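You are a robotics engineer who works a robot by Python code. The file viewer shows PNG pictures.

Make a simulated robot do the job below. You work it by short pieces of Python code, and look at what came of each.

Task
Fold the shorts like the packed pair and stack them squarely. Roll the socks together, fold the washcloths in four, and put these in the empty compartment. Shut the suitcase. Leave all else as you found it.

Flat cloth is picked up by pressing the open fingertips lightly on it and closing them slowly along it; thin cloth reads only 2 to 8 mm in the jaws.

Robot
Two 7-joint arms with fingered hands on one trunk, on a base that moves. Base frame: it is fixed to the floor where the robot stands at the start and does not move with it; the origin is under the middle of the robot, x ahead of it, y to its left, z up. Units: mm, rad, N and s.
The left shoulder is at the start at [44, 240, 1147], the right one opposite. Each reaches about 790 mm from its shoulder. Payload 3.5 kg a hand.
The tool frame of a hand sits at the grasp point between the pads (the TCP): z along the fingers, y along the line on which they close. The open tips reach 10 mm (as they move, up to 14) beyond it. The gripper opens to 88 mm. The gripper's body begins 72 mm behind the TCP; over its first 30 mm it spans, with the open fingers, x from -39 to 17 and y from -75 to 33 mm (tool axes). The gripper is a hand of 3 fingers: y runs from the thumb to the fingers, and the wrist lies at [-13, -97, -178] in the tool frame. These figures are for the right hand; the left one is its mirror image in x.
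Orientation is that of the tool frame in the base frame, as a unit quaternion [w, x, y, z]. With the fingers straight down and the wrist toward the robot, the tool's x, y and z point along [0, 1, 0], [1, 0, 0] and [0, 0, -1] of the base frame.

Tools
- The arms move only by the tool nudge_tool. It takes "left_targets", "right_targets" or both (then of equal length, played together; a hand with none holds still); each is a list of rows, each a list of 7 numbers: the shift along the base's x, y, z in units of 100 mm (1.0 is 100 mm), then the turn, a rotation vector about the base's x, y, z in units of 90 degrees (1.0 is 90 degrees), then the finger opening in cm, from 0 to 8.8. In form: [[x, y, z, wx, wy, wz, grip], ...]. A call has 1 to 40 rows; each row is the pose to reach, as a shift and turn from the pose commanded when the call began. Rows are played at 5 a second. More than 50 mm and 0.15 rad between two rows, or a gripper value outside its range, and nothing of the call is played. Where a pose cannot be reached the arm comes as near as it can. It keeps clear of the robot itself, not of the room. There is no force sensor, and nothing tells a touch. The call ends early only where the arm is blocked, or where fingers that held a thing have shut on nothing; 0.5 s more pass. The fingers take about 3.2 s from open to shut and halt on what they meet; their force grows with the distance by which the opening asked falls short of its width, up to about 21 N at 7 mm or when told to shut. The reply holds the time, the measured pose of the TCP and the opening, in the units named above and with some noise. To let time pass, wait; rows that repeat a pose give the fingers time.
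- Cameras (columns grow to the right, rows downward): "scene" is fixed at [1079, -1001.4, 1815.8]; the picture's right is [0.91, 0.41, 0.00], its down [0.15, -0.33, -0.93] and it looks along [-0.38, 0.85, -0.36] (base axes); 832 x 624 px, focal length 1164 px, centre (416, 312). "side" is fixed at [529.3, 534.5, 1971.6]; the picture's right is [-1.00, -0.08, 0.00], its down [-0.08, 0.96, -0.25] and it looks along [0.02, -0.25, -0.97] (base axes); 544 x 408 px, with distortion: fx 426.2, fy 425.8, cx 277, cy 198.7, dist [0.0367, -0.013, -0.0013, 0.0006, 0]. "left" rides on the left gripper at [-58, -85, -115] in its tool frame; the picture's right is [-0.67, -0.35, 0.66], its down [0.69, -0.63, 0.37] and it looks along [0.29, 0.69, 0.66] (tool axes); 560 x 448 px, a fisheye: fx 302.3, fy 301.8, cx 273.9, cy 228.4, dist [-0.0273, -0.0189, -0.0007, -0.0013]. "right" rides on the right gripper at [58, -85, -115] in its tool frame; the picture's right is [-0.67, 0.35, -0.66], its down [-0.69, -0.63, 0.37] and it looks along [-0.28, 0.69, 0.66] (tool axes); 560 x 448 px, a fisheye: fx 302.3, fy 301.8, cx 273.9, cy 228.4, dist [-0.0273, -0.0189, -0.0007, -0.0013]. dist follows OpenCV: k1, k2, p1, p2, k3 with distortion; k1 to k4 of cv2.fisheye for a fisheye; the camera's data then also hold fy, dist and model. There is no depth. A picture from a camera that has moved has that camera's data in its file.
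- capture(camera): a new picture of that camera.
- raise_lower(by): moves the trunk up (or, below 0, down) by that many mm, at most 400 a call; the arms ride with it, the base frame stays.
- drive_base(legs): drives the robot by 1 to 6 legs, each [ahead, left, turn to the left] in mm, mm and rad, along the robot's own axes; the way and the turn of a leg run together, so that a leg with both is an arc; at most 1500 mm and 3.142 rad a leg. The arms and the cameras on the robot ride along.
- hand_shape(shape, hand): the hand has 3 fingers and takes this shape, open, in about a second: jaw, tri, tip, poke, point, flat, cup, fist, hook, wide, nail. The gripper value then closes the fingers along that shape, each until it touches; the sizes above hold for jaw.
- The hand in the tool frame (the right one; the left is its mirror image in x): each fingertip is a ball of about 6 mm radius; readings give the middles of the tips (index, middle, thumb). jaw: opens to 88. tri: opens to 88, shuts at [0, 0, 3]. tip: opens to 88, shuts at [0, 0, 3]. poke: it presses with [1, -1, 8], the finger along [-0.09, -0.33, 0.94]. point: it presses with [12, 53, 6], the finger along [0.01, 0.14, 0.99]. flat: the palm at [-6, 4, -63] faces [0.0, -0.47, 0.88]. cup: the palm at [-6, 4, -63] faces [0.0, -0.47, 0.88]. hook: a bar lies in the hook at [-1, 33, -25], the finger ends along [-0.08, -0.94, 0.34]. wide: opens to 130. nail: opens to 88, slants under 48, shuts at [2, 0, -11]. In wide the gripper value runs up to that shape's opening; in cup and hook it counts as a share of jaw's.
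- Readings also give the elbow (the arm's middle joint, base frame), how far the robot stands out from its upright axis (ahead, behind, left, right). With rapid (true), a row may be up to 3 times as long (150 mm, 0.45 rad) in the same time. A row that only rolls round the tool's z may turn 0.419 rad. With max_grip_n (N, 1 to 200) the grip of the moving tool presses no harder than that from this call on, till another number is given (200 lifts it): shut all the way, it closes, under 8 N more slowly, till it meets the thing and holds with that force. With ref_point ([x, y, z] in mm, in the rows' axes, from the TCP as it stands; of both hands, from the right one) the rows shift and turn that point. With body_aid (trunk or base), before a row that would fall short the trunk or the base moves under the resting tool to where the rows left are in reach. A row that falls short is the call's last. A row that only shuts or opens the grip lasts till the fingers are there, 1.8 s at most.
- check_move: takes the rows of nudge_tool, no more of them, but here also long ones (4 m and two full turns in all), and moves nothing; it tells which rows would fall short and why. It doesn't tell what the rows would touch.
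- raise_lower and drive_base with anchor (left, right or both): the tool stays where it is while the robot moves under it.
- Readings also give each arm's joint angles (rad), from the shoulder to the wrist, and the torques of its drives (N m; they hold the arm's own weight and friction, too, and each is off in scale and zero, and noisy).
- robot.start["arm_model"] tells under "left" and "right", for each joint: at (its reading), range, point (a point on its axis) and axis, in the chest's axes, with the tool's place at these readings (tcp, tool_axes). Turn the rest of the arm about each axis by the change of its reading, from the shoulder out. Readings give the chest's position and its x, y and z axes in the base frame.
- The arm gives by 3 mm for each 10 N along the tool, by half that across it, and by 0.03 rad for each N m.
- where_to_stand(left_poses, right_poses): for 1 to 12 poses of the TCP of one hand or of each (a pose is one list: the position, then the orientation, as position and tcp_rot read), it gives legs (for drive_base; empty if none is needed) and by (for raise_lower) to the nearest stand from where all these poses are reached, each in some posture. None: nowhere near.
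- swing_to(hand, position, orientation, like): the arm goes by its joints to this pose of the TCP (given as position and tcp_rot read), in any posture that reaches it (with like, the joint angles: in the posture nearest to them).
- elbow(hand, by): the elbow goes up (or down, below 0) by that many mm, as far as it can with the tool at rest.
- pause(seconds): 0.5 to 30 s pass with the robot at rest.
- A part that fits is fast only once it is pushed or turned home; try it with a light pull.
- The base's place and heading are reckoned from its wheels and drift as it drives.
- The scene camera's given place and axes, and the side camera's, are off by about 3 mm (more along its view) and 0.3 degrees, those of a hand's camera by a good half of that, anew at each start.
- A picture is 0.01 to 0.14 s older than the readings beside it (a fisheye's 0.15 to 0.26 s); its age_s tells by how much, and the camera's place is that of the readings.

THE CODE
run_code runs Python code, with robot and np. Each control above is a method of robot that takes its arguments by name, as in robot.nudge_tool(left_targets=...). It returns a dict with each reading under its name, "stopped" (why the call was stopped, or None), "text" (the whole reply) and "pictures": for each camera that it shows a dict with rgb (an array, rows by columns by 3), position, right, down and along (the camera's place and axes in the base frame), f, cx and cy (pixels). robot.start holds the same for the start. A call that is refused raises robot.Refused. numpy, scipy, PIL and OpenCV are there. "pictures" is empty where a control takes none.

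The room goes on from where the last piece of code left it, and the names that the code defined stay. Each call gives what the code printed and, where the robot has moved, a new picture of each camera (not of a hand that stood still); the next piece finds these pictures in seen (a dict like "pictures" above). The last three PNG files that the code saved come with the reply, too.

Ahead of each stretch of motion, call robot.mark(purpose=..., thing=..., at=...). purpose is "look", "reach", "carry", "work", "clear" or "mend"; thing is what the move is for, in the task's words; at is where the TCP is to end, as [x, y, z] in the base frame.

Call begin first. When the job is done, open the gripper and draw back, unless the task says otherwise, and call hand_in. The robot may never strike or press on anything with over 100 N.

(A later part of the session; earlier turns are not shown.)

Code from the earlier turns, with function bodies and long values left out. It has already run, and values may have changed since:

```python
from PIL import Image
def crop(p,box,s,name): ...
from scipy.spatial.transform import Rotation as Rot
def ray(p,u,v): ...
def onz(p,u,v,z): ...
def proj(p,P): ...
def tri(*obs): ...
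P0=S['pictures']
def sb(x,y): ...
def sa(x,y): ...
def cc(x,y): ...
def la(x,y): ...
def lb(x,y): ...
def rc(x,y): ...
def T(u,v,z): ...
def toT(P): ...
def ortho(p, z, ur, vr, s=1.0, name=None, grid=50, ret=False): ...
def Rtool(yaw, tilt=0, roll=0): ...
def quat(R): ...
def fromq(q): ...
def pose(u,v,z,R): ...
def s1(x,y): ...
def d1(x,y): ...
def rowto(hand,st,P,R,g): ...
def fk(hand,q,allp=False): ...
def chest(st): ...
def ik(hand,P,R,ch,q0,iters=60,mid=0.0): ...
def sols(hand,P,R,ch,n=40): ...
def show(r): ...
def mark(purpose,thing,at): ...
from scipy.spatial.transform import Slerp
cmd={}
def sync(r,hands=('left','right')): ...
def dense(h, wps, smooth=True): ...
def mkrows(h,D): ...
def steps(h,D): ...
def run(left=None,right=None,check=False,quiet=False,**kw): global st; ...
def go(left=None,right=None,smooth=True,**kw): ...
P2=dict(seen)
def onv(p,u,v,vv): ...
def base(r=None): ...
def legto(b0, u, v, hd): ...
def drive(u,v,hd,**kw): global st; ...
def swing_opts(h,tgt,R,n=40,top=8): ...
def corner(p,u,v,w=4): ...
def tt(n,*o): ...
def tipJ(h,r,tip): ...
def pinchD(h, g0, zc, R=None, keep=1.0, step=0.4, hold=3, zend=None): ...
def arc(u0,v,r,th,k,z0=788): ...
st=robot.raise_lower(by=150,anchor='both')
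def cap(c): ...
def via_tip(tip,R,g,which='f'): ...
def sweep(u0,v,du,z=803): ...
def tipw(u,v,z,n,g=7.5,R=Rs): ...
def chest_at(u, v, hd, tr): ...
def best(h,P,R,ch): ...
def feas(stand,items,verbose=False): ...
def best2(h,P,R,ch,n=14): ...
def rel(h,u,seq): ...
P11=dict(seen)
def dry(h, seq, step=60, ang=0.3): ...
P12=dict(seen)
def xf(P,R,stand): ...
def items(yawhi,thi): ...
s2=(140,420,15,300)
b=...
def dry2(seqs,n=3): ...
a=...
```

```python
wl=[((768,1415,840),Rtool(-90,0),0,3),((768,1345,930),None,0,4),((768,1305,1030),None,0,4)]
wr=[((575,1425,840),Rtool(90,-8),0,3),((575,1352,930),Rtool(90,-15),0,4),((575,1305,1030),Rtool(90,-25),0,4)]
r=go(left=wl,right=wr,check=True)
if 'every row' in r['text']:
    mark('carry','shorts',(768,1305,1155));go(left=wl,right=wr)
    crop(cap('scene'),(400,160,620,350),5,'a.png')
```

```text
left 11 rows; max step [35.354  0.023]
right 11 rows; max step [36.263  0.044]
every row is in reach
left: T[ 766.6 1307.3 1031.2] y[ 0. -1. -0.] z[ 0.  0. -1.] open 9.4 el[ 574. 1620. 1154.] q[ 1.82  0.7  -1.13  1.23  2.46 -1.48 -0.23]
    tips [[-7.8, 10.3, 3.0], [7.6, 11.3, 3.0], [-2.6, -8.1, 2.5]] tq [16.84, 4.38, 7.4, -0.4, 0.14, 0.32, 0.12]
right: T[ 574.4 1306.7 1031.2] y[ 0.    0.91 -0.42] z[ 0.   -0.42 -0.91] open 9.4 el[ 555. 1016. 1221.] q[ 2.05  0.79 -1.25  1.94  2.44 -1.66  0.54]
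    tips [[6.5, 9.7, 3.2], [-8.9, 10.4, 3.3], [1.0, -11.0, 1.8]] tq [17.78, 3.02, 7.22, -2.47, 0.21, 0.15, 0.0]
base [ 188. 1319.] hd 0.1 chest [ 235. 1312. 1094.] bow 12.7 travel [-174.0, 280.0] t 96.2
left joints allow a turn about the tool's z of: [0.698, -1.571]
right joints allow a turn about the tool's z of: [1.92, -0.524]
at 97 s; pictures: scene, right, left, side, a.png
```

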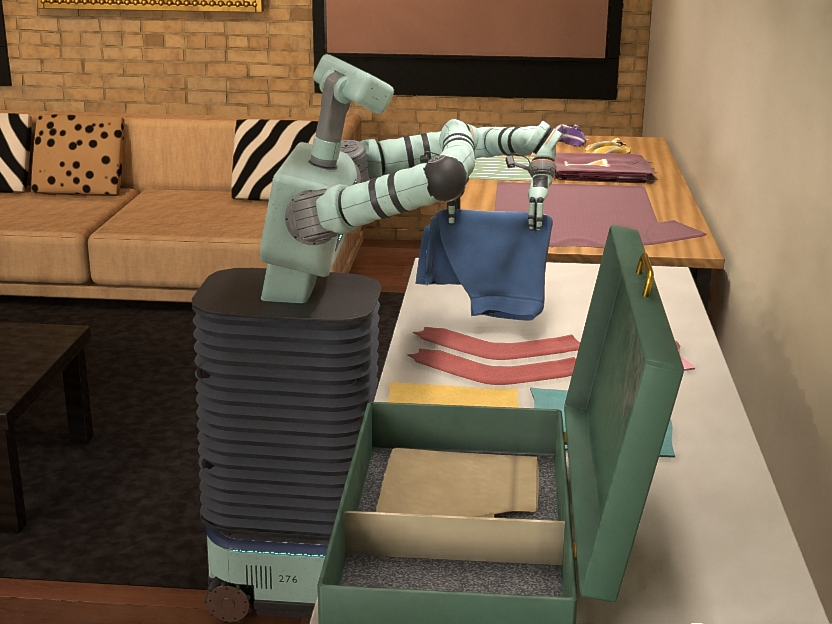

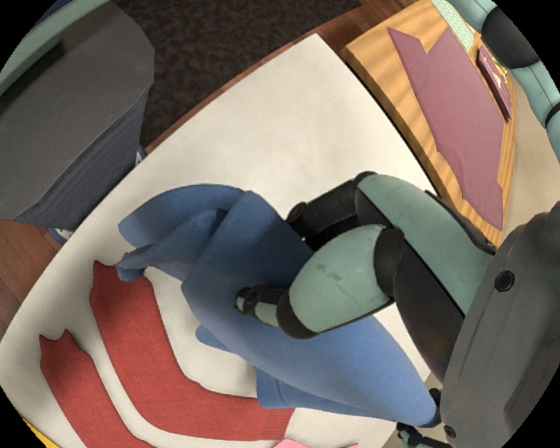

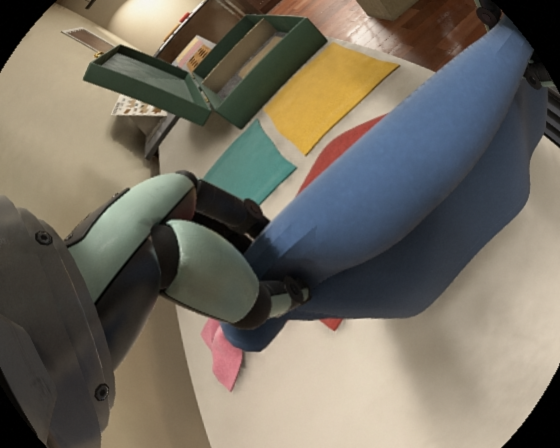

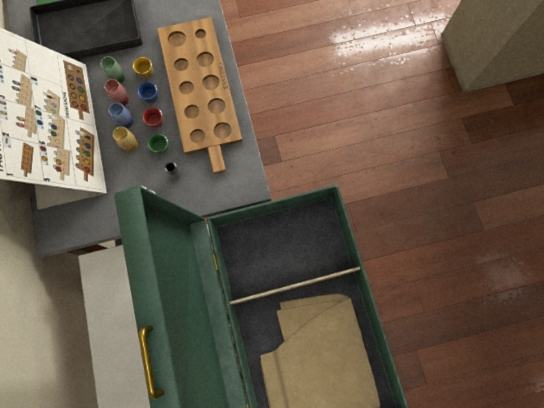

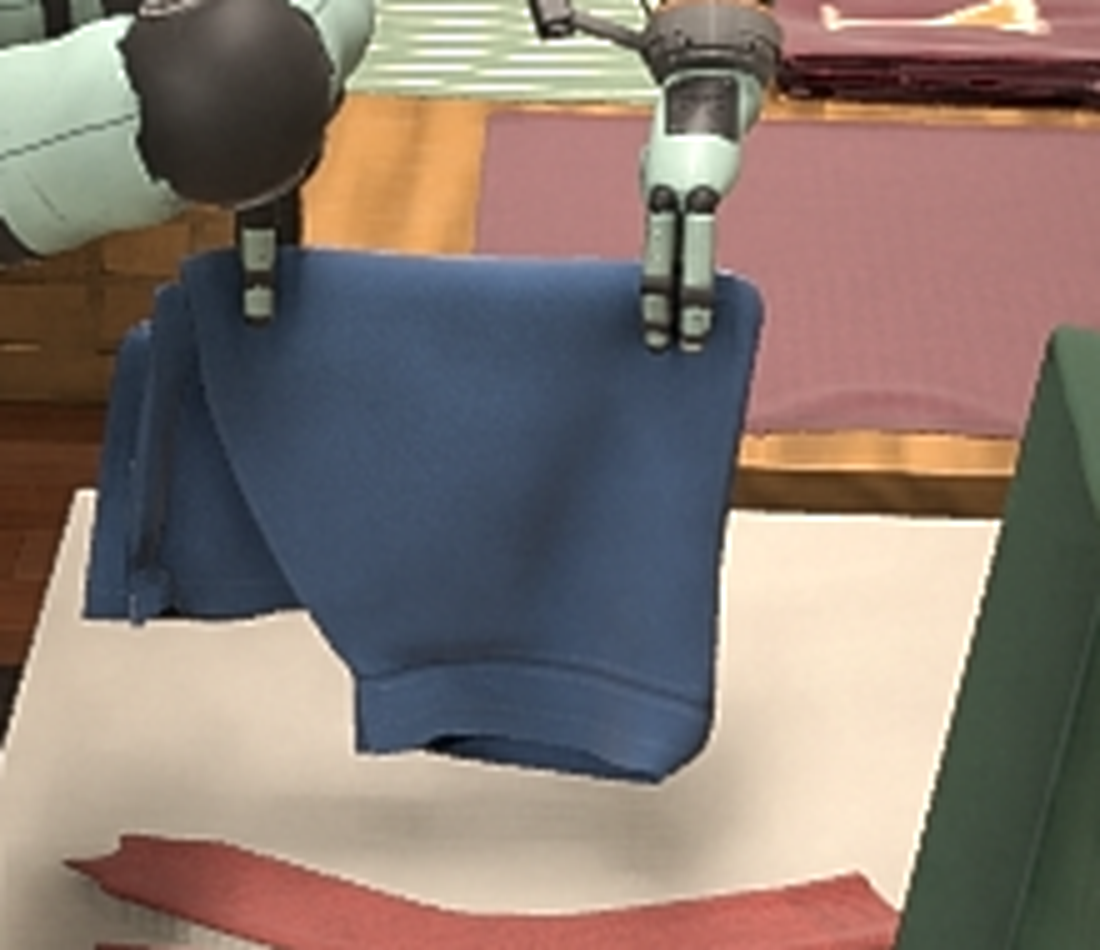

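```python
st=robot.raise_lower(by=125);show(st);sync(st)
m0=(cmd['left'][0]+cmd['right'][0])/2;half=96.3
b=base();m1=np.array([b[0]+570,b[1]-94,1160])
DL=[];DR=[];n=14
for i in range(1,n+1):
    s=i/n;s=0.5*s+0.5*(3*s*s-2*s**3);a=75*s;m=m0+(m1-m0)*s;d=half*np.array([np.cos(np.radians(a)),np.sin(np.radians(a)),0])
    DL.append((m+d,Rtool(-90+a,0),0));DR.append((m-d,Rtool(90+a,-25-15*s),0))
r=run(DL,DR,check=True)
if 'every row' in r['text']:
    mark('carry','shorts',(715,575,1160));run(DL,DR)
    drive(140,420,15)
```

```text
left: T[ 766.3 1307.3 1154.5] y[-0. -1. -0.] z[ 0.  0. -1.] open 9.4 el[ 541. 1566. 1239.] q[ 1.55  0.41 -0.71  0.92  2.22 -1.83 -0.22]
    tips [[-7.8, 10.3, 3.0], [7.6, 11.3, 3.0], [-2.6, -8.1, 2.5]] tq [18.37, 4.62, 5.49, 3.14, 0.28, 0.32, 0.16]
right: T[ 575.  1306.5 1154.1] y[-0.    0.9  -0.43] z[ 0.   -0.43 -0.9 ] open 9.4 el[ 515. 1024. 1352.] q[ 1.9   0.72 -1.32  1.78  2.43 -1.64  0.38]
    tips [[6.5, 9.7, 3.2], [-8.9, 10.4, 3.3], [1.0, -11.0, 1.8]] tq [18.55, 4.64, 7.88, -1.78, 0.23, 0.05, 0.0]
base [ 188. 1319.] hd 0.1 chest [ 192. 1310. 1226.] bow 4.4 travel [-299.0, 155.0] t 101.7
left 14 rows; max step [5.247 0.116]
right 14 rows; max step [21.816  0.119]
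every row is in reach
left: T[ 783.5 1317.4 1161.6] y[ 0.97 -0.26  0.  ] z[ 0.  0. -1.] open 7.9 el[ 535. 1607. 1275.] q[ 1.64  0.6  -1.05  1.39  1.61 -1.65  1.36]
    tips [[-1.5, 9.9, 3.4], [10.9, 10.4, 2.6], [2.2, -7.5, 1.6]] tq [16.36, 6.02, 7.15, -0.84, -0.75, -0.35, 0.0]
right: T[ 732.9 1132.3 1160.2] y[-0.75  0.2  -0.64] z[ 0.62 -0.16 -0.77] open 5.8 el[ 507.  953. 1290.] q[ 1.61  0.9  -1.05  1.51  2.48 -2.29 -1.08]
    tips [[0.5, 9.4, 2.7], [-10.1, 8.2, 3.5], [4.2, -8.9, 3.6]] tq [20.68, 5.54, 7.02, -1.45, -0.33, -0.57, 0.04]
base [ 188. 1319.] hd 0.1 chest [ 193. 1309. 1225.] bow 4.4 travel [-299.0, 155.0] t 105.5
left joints allow a turn about the tool's z of: [1.396, -1.222]
right joints allow a turn about the tool's z of: [4.363, -0.873]
leg [-166.446 -887.452    0.26 ]
left: T[ 717.1  567.5 1159.9] y[ 1.   -0.    0.01] z[ 0.01 -0.   -1.  ] open 7.2 el[ 409.  768. 1273.] q[ 1.65  0.55 -1.06  1.31  1.6  -1.63  1.33]
    tips [[-1.5, 9.9, 3.4], [10.9, 10.4, 2.6], [2.2, -7.5, 1.6]] tq [17.22, 5.03, 6.5, -1.25, -0.74, -0.38, 0.09]
right: T[ 715.9  376.7 1160. ] y[-0.77 -0.   -0.64] z[ 0.64 -0.   -0.77] open 5.6 el[ 544.  142. 1284.] q[ 1.58  0.89 -1.04  1.47  2.46 -2.29 -1.12]
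    tips [[0.5, 9.4, 2.7], [-10.4, 6.2, 3.4], [4.7, -8.3, 2.0]] tq [19.57, 6.9, 7.3, -1.05, -0.27, -0.47, 0.05]
base [140. 416.] hd 15.0 chest [ 136.  416. 1224.] bow 4.0 travel [-300.0, 155.0] t 110.7
at 111 s; pictures: scene, right, left, side
```

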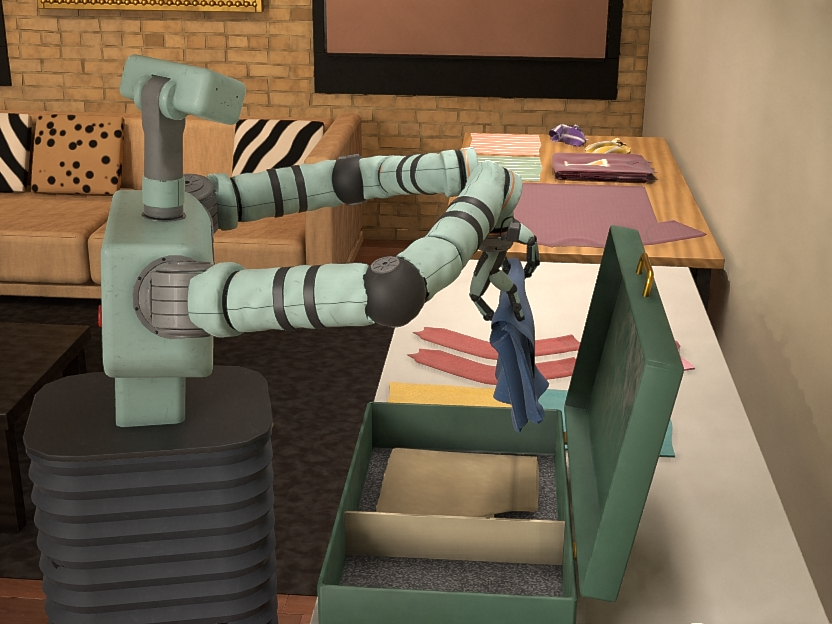

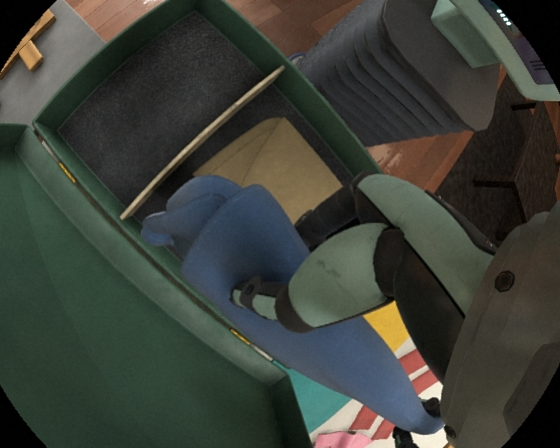

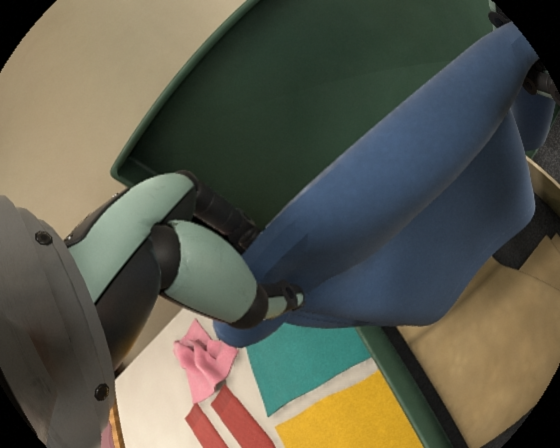

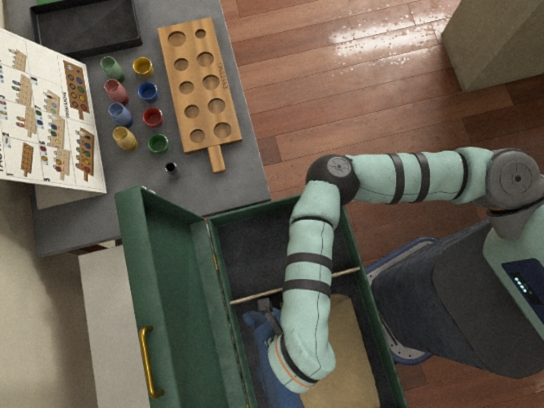

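```python
P13=dict(seen)
ortho(P13['right'],878,(400,880),(0,700),2,'a.png',grid=25)
ortho(P13['right'],787,(400,880),(0,700),2,'b.png',grid=25)
ortho(P13['left'],787,(400,1200),(250,1300),1.3,'c.png',grid=50)
R_=P13['right'];L_=P13['left']
print('rim front right',toT(onz(R_,199,-3,878)),'rim back right',toT(onz(R_,33,123,878)),'div back',toT(onz(R_,122,217,860)),'div front',toT(onz(R_,283,67,860)),'rim back left',toT(onz(R_,287,369,878)))
for h in ('left','right'): print(h,proj(P13['scene'],st[h+'_position']))
```

```text
rim front right [478.94   78.928 878.   ] rim back right [808.61   50.198 878.   ] div back [801.826 270.819 860.   ] div front [459.    270.702 860.   ] rim back left [811.999 638.292 878.   ]
left [524.413 274.943]
right [524.761 315.713]
at 111 s; pictures: a.png, b.png, c.png
```

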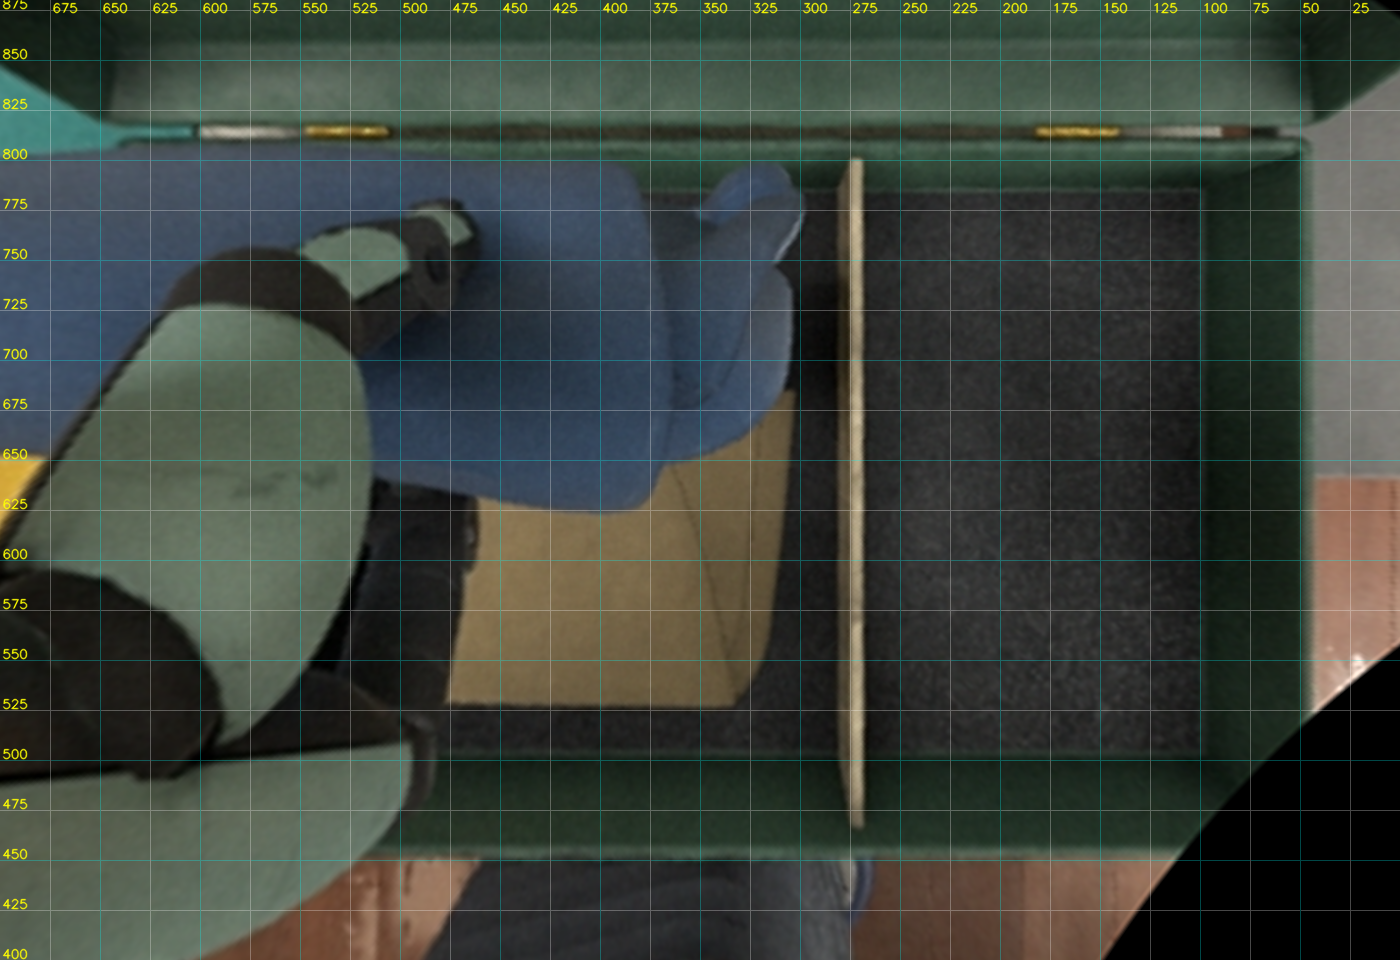

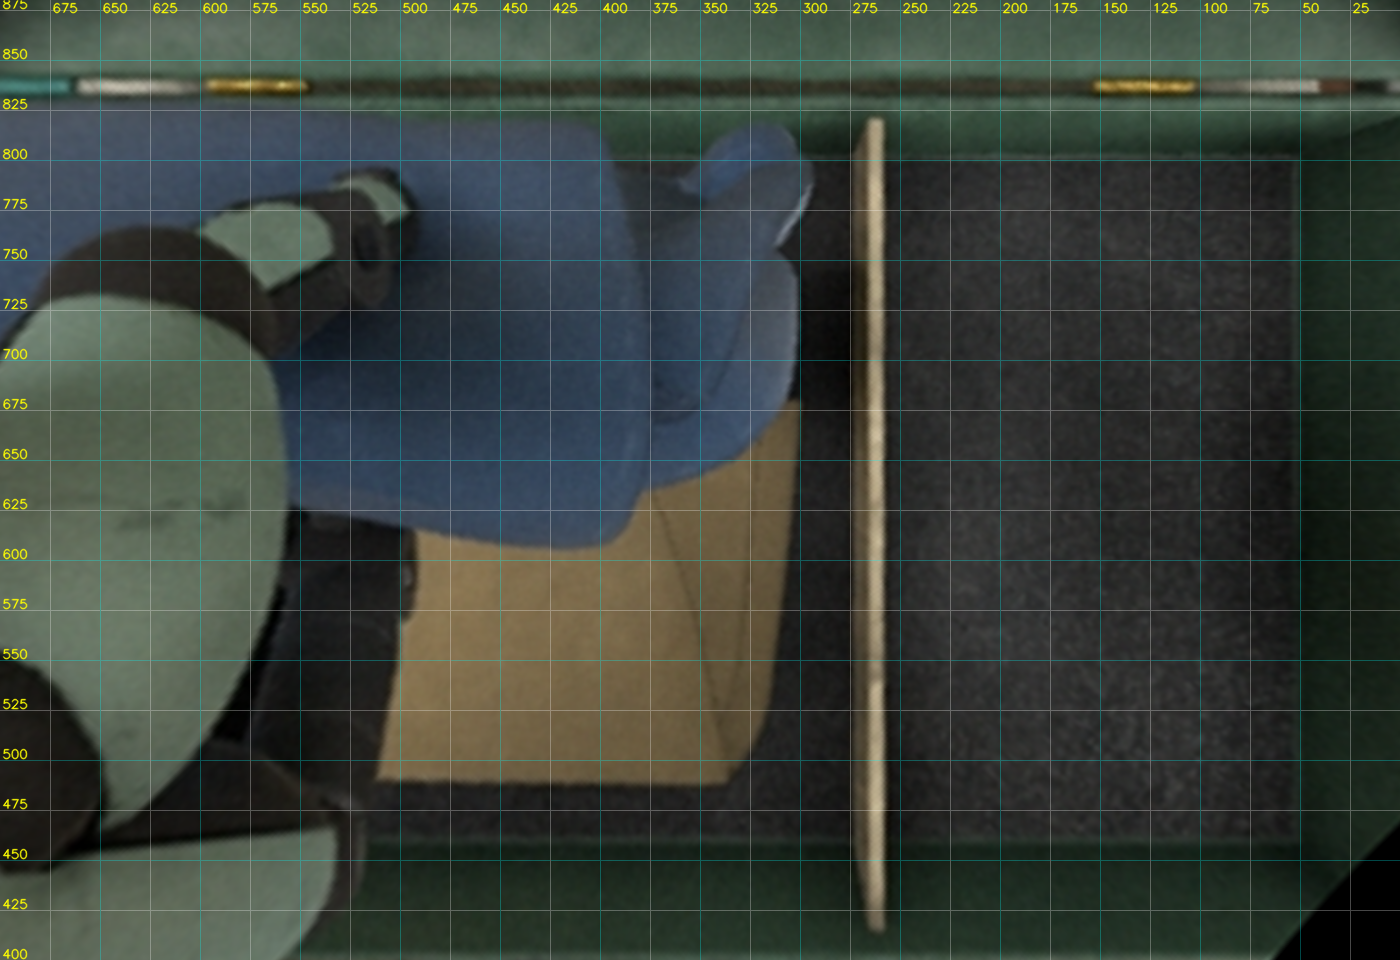

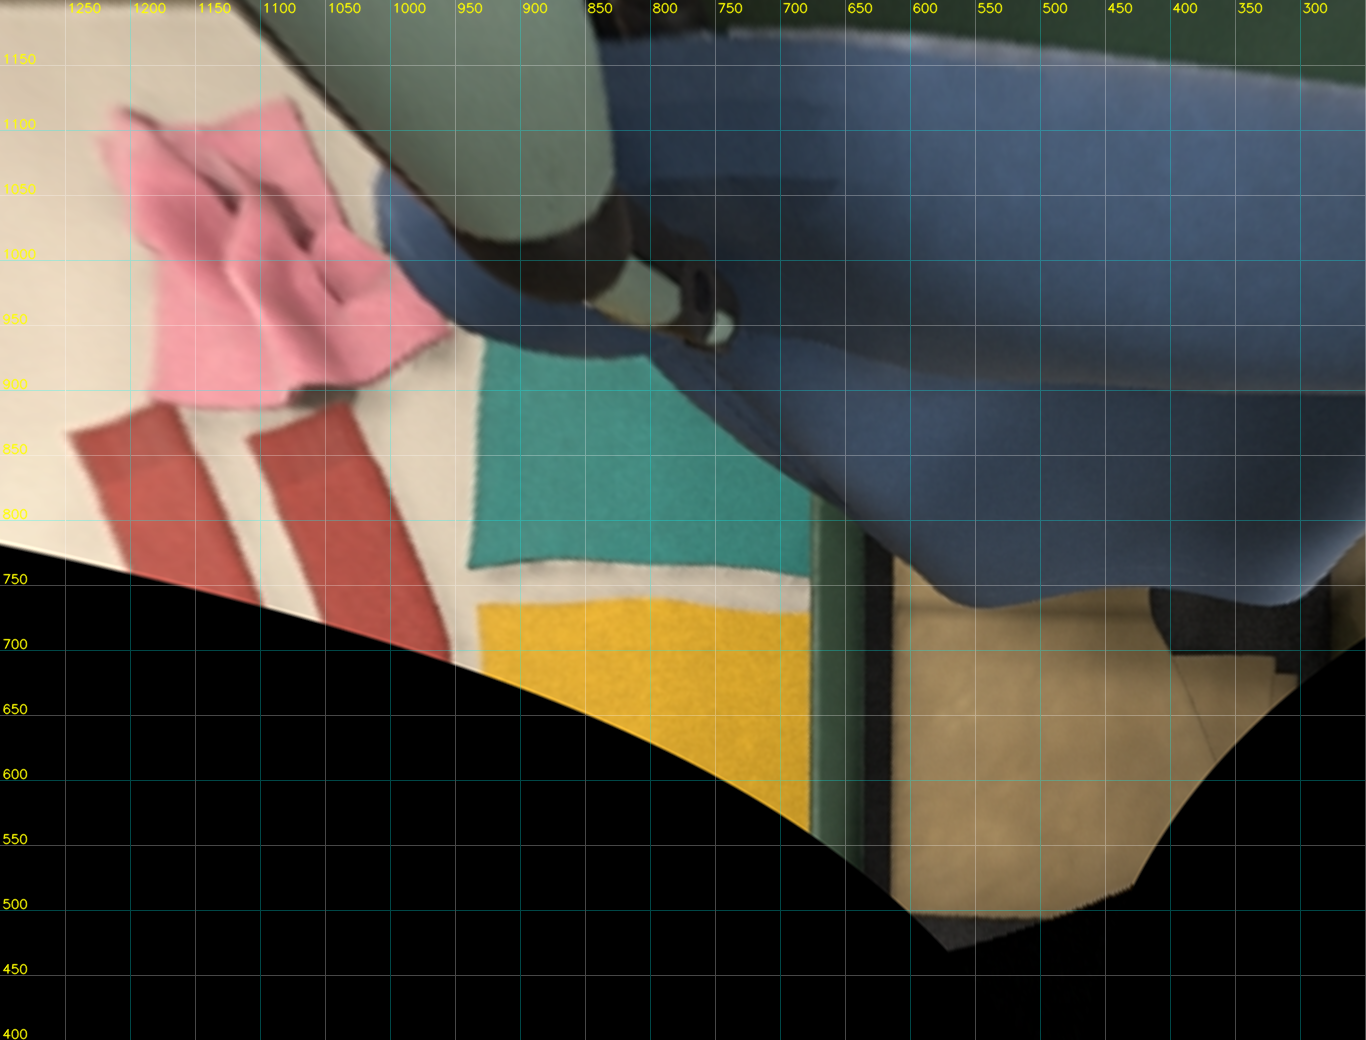

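```python
pts=[(762,1075,4),(771,1022,3),(735,978,3),(650,893,5),(588,832,4),(553,815,3)]
wl=[((u+1,575,z),Rtool(0,t),0,n) for (u,z,n),t in zip(pts,[0,0,3,8,10,8])]
wr=[((u-1,384,z),Rtool(180,t),0,n) for (u,z,n),t in zip(pts,[-38,-35,-33,-30,-25,-22])]
r=go(left=wl,right=wr,check=True)
if 'every row' in r['text']:
    mark('carry','shorts',(554,575,815));go(left=wl,right=wr)
    crop(cap('scene'),(330,330,620,600),4,'a.png')
```

```text
left 22 rows; max step [32.094  0.017]
right 22 rows; max step [31.982  0.022]
every row is in reach
left: T[555.3 572.8 821.1] y[ 0.99 -0.    0.16] z[ 0.16  0.   -0.99] open 7.2 el[ 297.  832. 1052.] q[ 0.84  0.62 -1.36  1.85  0.45 -1.36  1.79]
    tips [[-1.5, 9.9, 3.4], [10.2, 9.7, 2.5], [-0.3, -8.8, 1.7]] tq [1.66, 3.54, -1.6, 0.98, 2.12, -0.12, -0.15]
right: T[552.3 382.7 817.2] y[-0.93 -0.   -0.38] z[ 0.38 -0.   -0.93] open 5.4 el[ 489.  125. 1062.] q[ 0.84  0.66 -1.09  1.68  1.83 -1.87 -1.21]
    tips [[0.5, 9.4, 2.7], [-10.0, 7.8, 2.6], [4.7, -8.3, 2.0]] tq [9.96, 3.7, 2.11, 0.96, 0.94, 0.12, 0.13]
base [140. 416.] hd 15.0 chest [ 134.  414. 1224.] bow 3.8 travel [-300.0, 155.0] t 116.7
left joints allow a turn about the tool's z of: [3.84, -1.396]
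right joints allow a turn about the tool's z of: [2.618, -1.571]
at 117 s; pictures: scene, right, left, side, a.png
```

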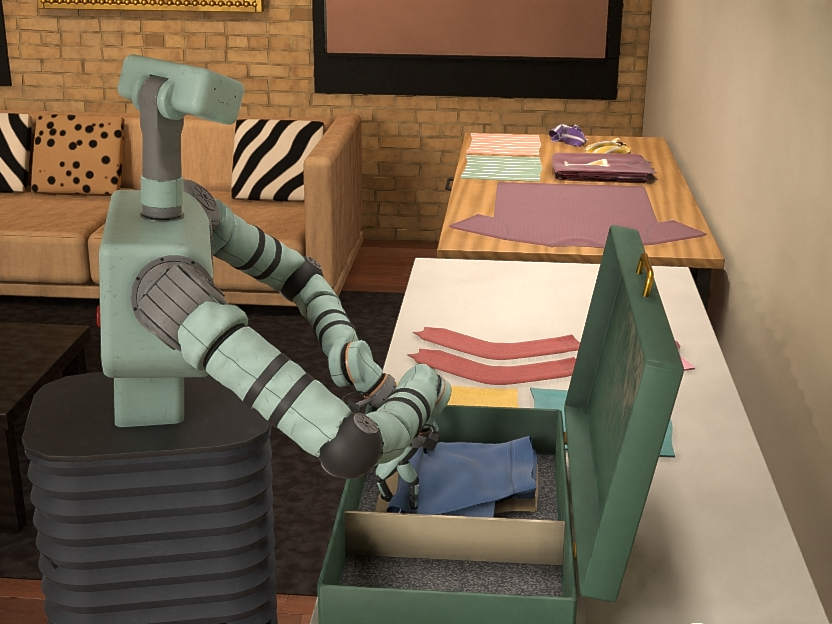

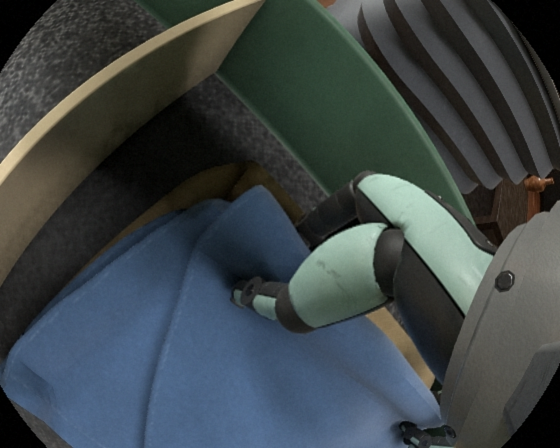

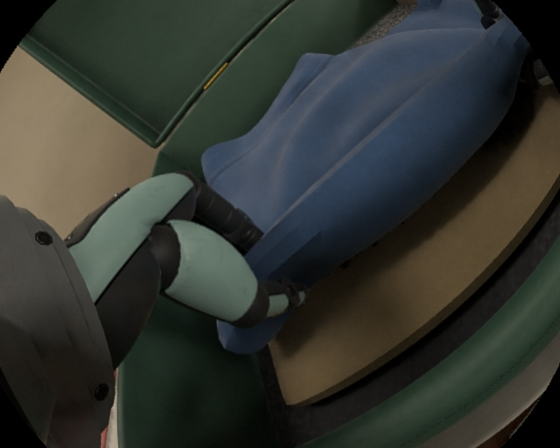

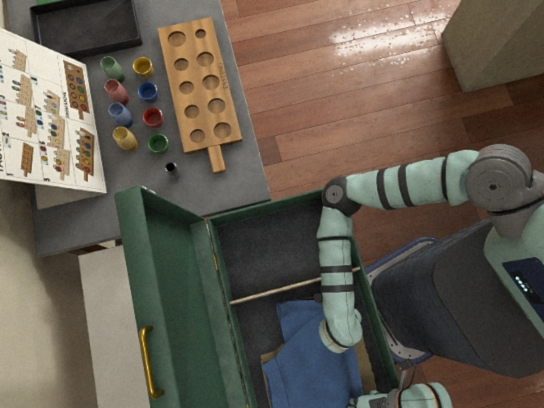

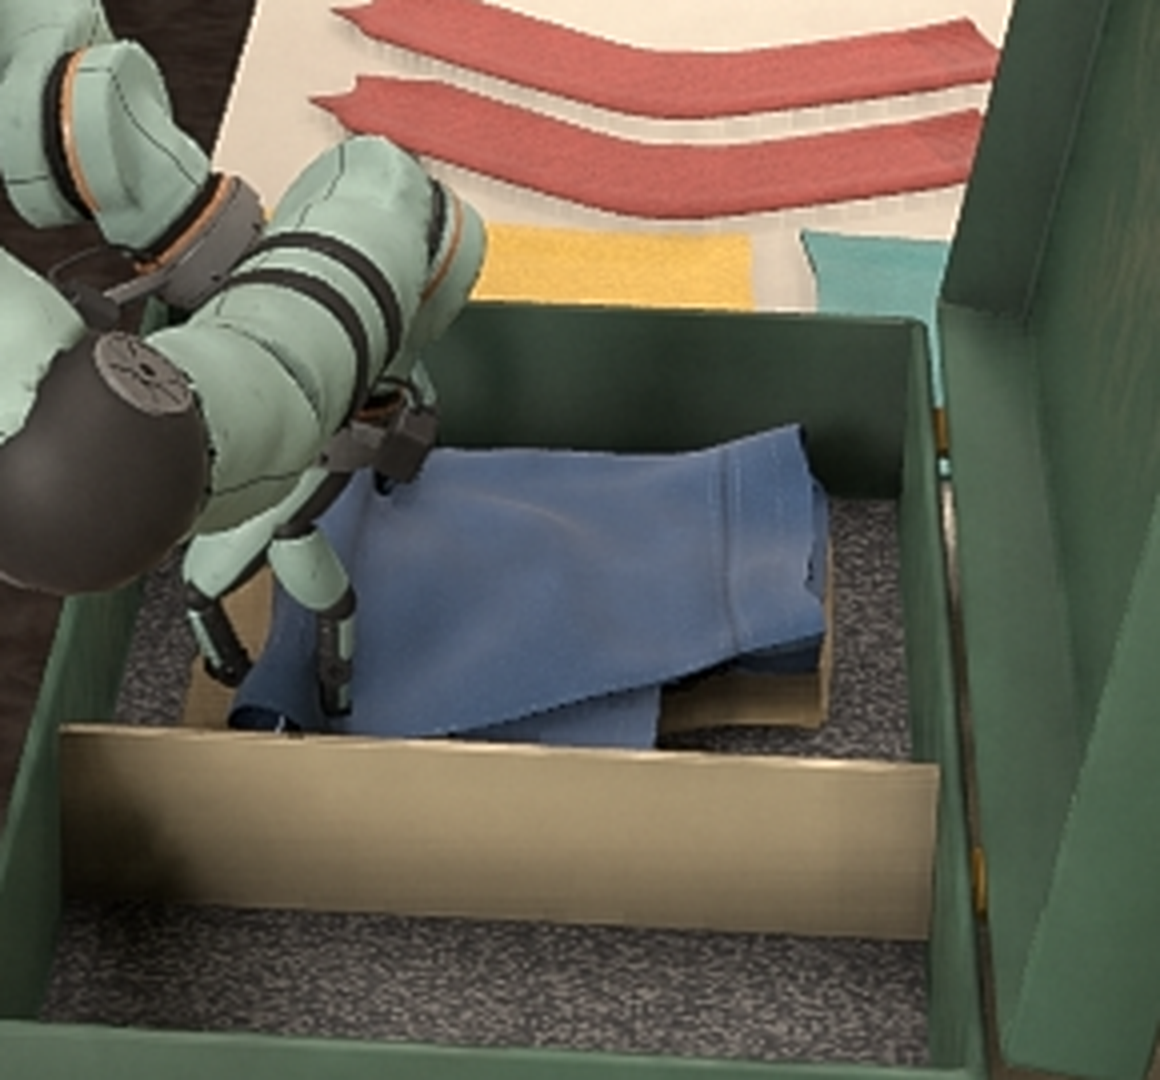

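```python
P14=dict(seen)
a=ortho(P14['side'],800,(420,820),(250,600),2.2,None,grid=25);b=ortho(P0['side'],800,(420,820),(250,600),2.2,None,grid=25)
Image.fromarray(np.hstack([a,b])).save('a.png')
a=ortho(P14['scene'],805,(420,820),(300,680),2,None,grid=25);b=ortho(P0['scene'],795,(420,820),(300,680),2,None,grid=25)
Image.fromarray(np.hstack([a,b])).save('b.png')
g=lambda p:{**p,'rgb':(255*(p['rgb']/255.)**.6).astype(np.uint8)}
a=ortho(g(P14['right']),800,(440,720),(260,640),2,None,grid=25);b=ortho(g(P14['left']),800,(440,720),(300,680),2,None,grid=25)
Image.fromarray(np.hstack([b,a])).save('c.png')
```

```text
at 117 s; pictures: a.png, b.png, c.png
```

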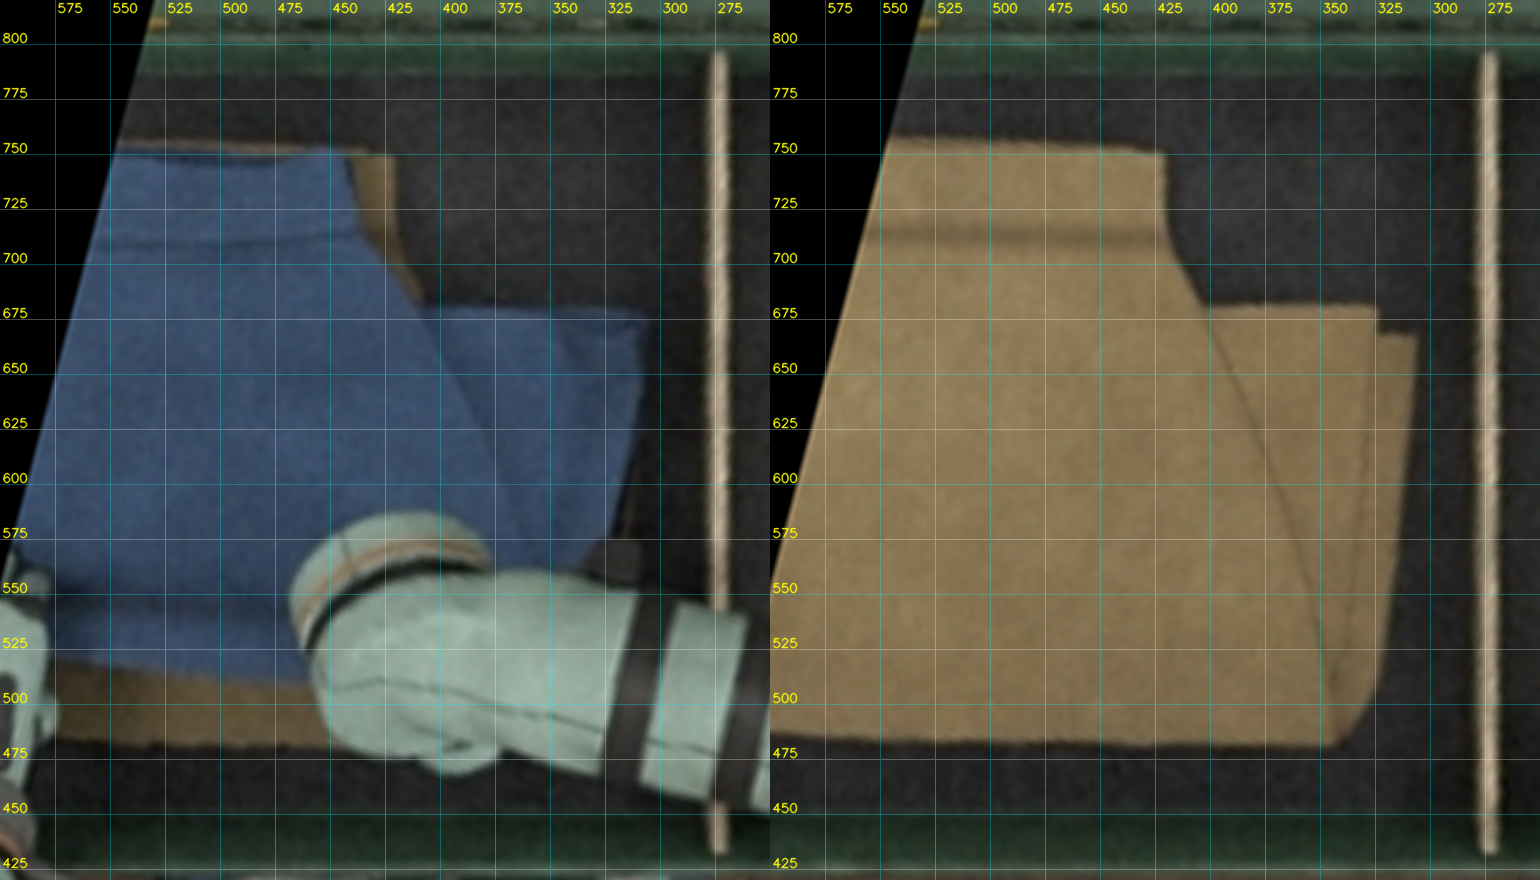

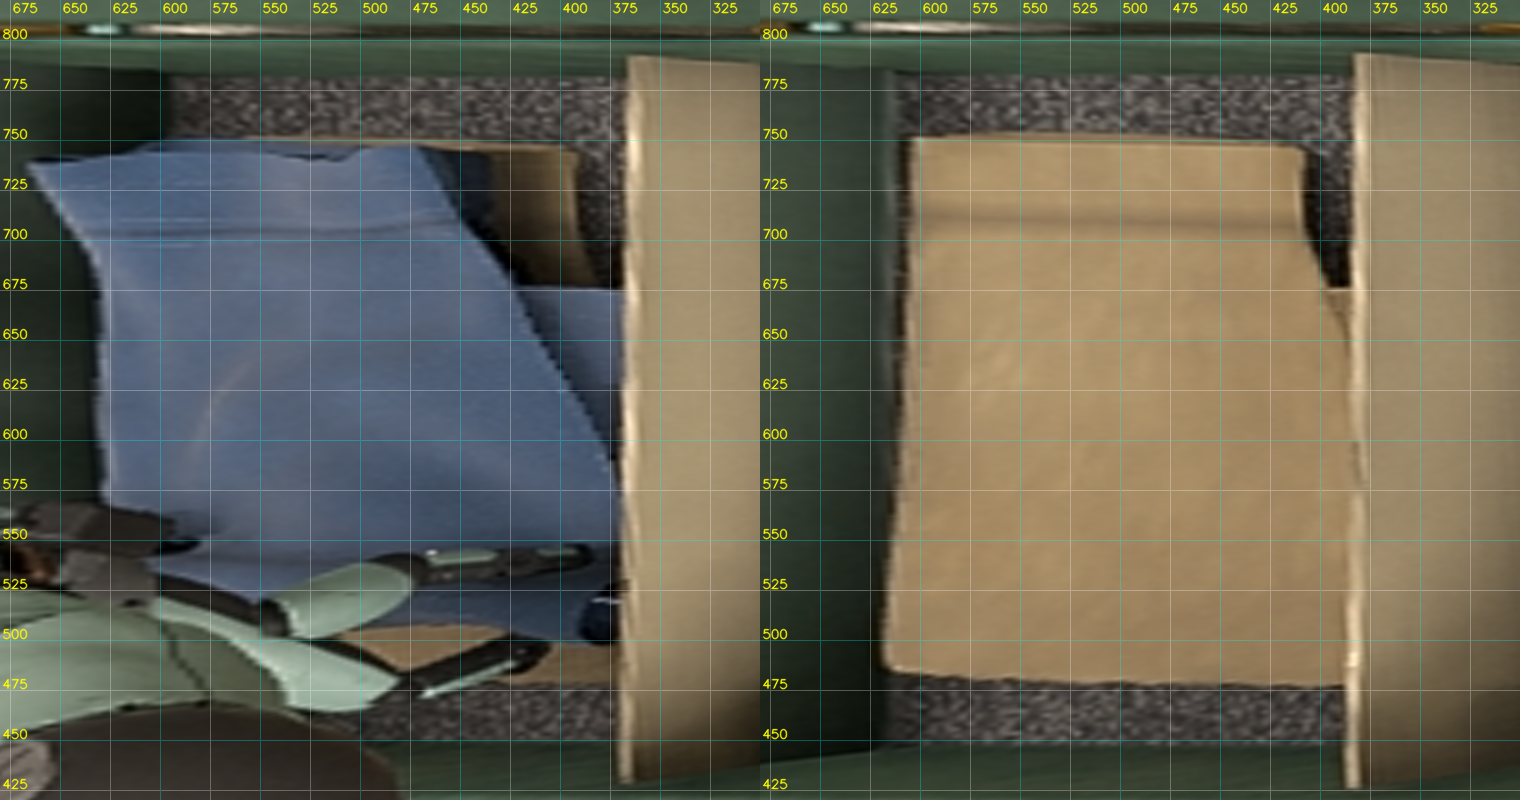

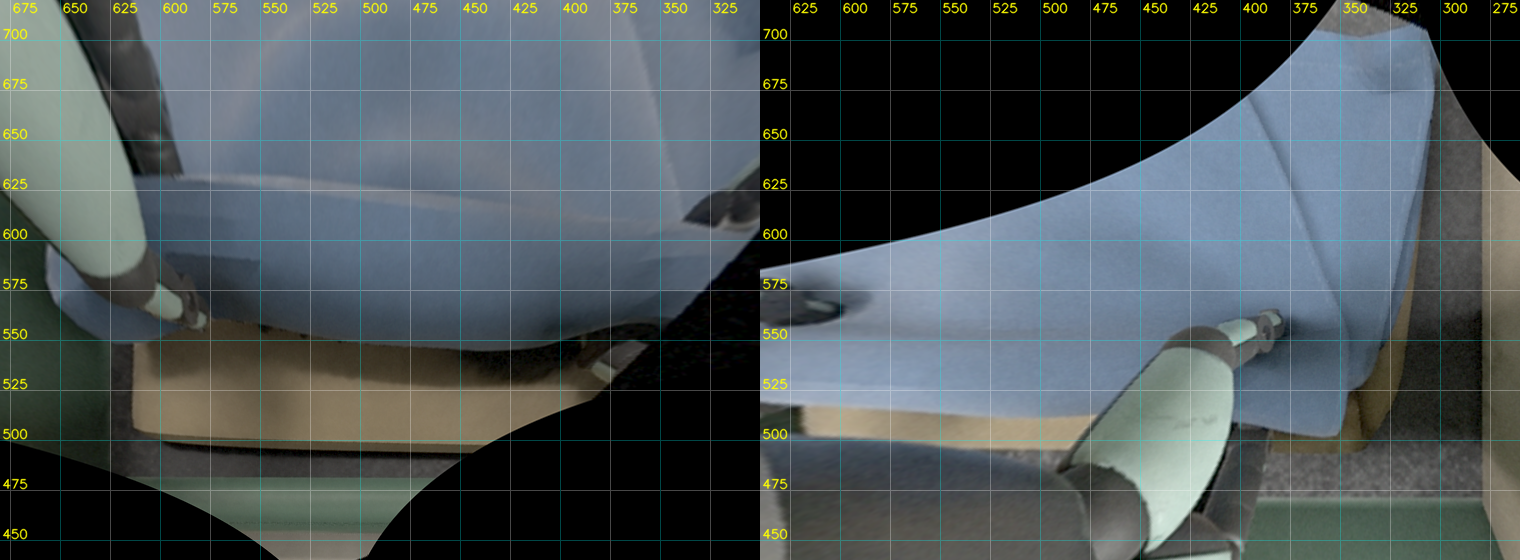

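```python
wl=[((551,570,822),Rtool(0,4),0,2),((540,570,824),Rtool(0,-3),2.6,4),((527,570,828),Rtool(0,-8),5.0,4),((525,568,880),None,5.0,3),((540,570,990),Rtool(0,-5),5.0,4)]
wr=[((550,379,820),Rtool(180,-18),0,2),((539,379,823),Rtool(180,-12),2.6,4),((528,379,827),Rtool(180,-8),5.0,4),((528,379,880),Rtool(175,-10),5.0,3),((540,350,990),Rtool(150,-10),5.0,4)]
r=go(left=wl,right=wr,check=True)
if 'every row' in r['text']:
    mark('clear','shorts',(540,570,990));go(left=wl,right=wr)
    crop(cap('scene'),(330,330,620,600),4,'a.png')
```

```text
left 17 rows; max step [36.867  0.035]
right 17 rows; max step [38.044  0.109]
every row is in reach
left: T[539.5 568.6 991.2] y[ 1.   -0.   -0.09] z[-0.09 -0.   -1.  ] open 51.1 el[ 351.  848. 1164.] q[ 1.22  0.74 -1.16  2.11  1.37 -1.8   1.86]
    tips [[-5.2, 31.0, 4.3], [9.0, 30.4, 2.6], [0.2, -32.4, 1.9]] tq [13.19, 2.37, 7.08, 1.09, -0.29, -0.07, 0.13]
right: T[539.3 347.2 991.1] y[-0.85  0.49 -0.17] z[ 0.15 -0.08 -0.98] open 49.7 el[ 507.   52. 1178.] q[ 1.07  1.05 -0.98  1.97  2.4  -1.77 -0.74]
    tips [[5.3, 29.7, 3.3], [-9.1, 31.4, 3.1], [-0.3, -32.3, 2.9]] tq [15.11, 5.87, 7.09, -0.02, 0.28, 0.16, -0.04]
base [139. 416.] hd 15.0 chest [ 135.  414. 1224.] bow 3.9 travel [-300.0, 155.0] t 123.2
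left joints allow a turn about the tool's z of: [2.618, -1.396]
right joints allow a turn about the tool's z of: [1.745, -3.491]
at 123 s; pictures: scene, right, left, side, a.png
```

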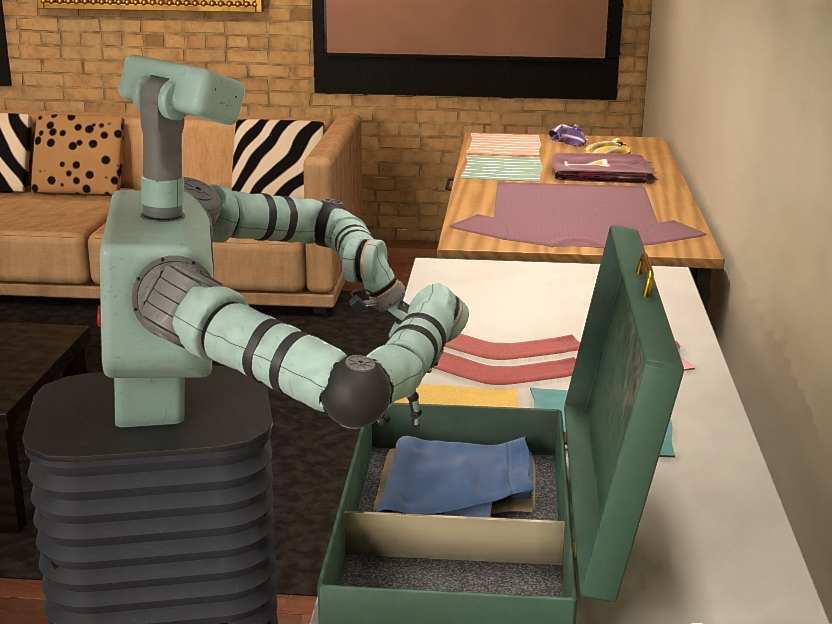

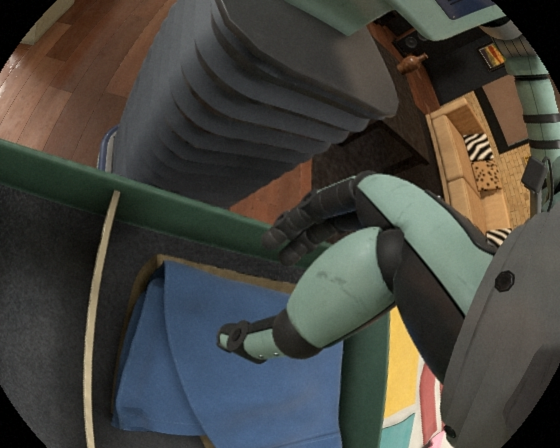

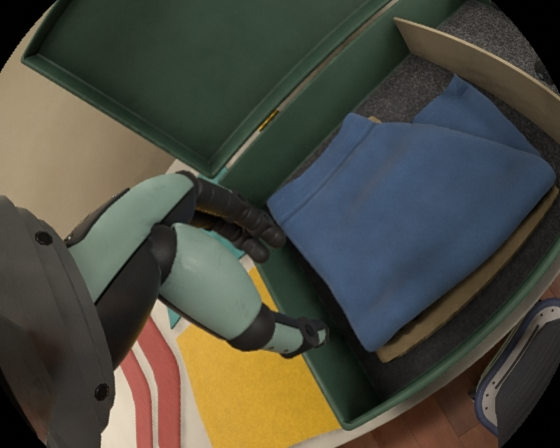

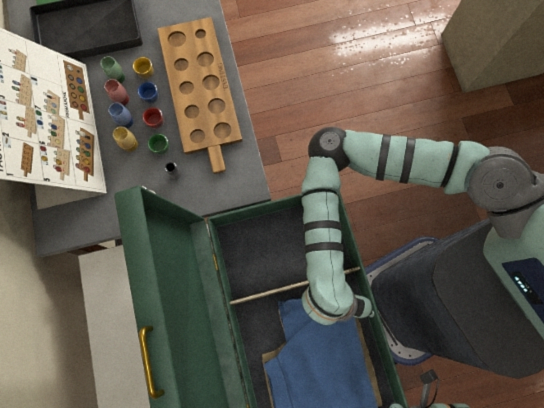

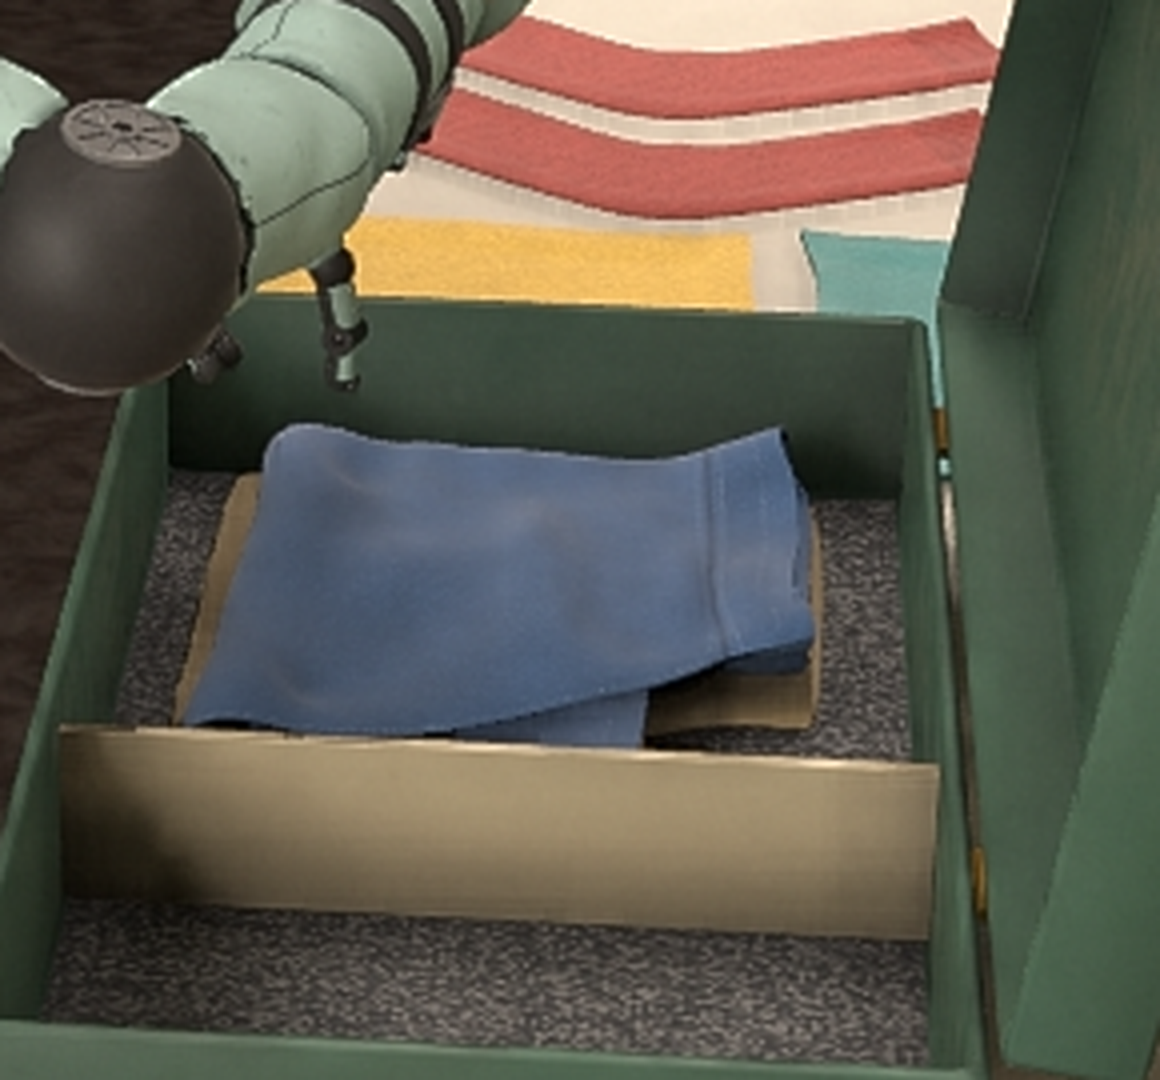

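```python
P15=dict(seen)
a=ortho(P15['side'],800,(420,820),(250,600),2.0,None,grid=25);b=ortho(g(P15['left']),805,(430,830),(250,680),2.0,None,grid=25)
Image.fromarray(np.hstack([a,b])).save('a.png')
ortho(P11['right'],781,(460,920),(950,1300),2.5,'b.png',grid=25)
crop(P2['right'],(180,230,480,448),4,'c.png')
```

```text
at 123 s; pictures: a.png, b.png, c.png
```

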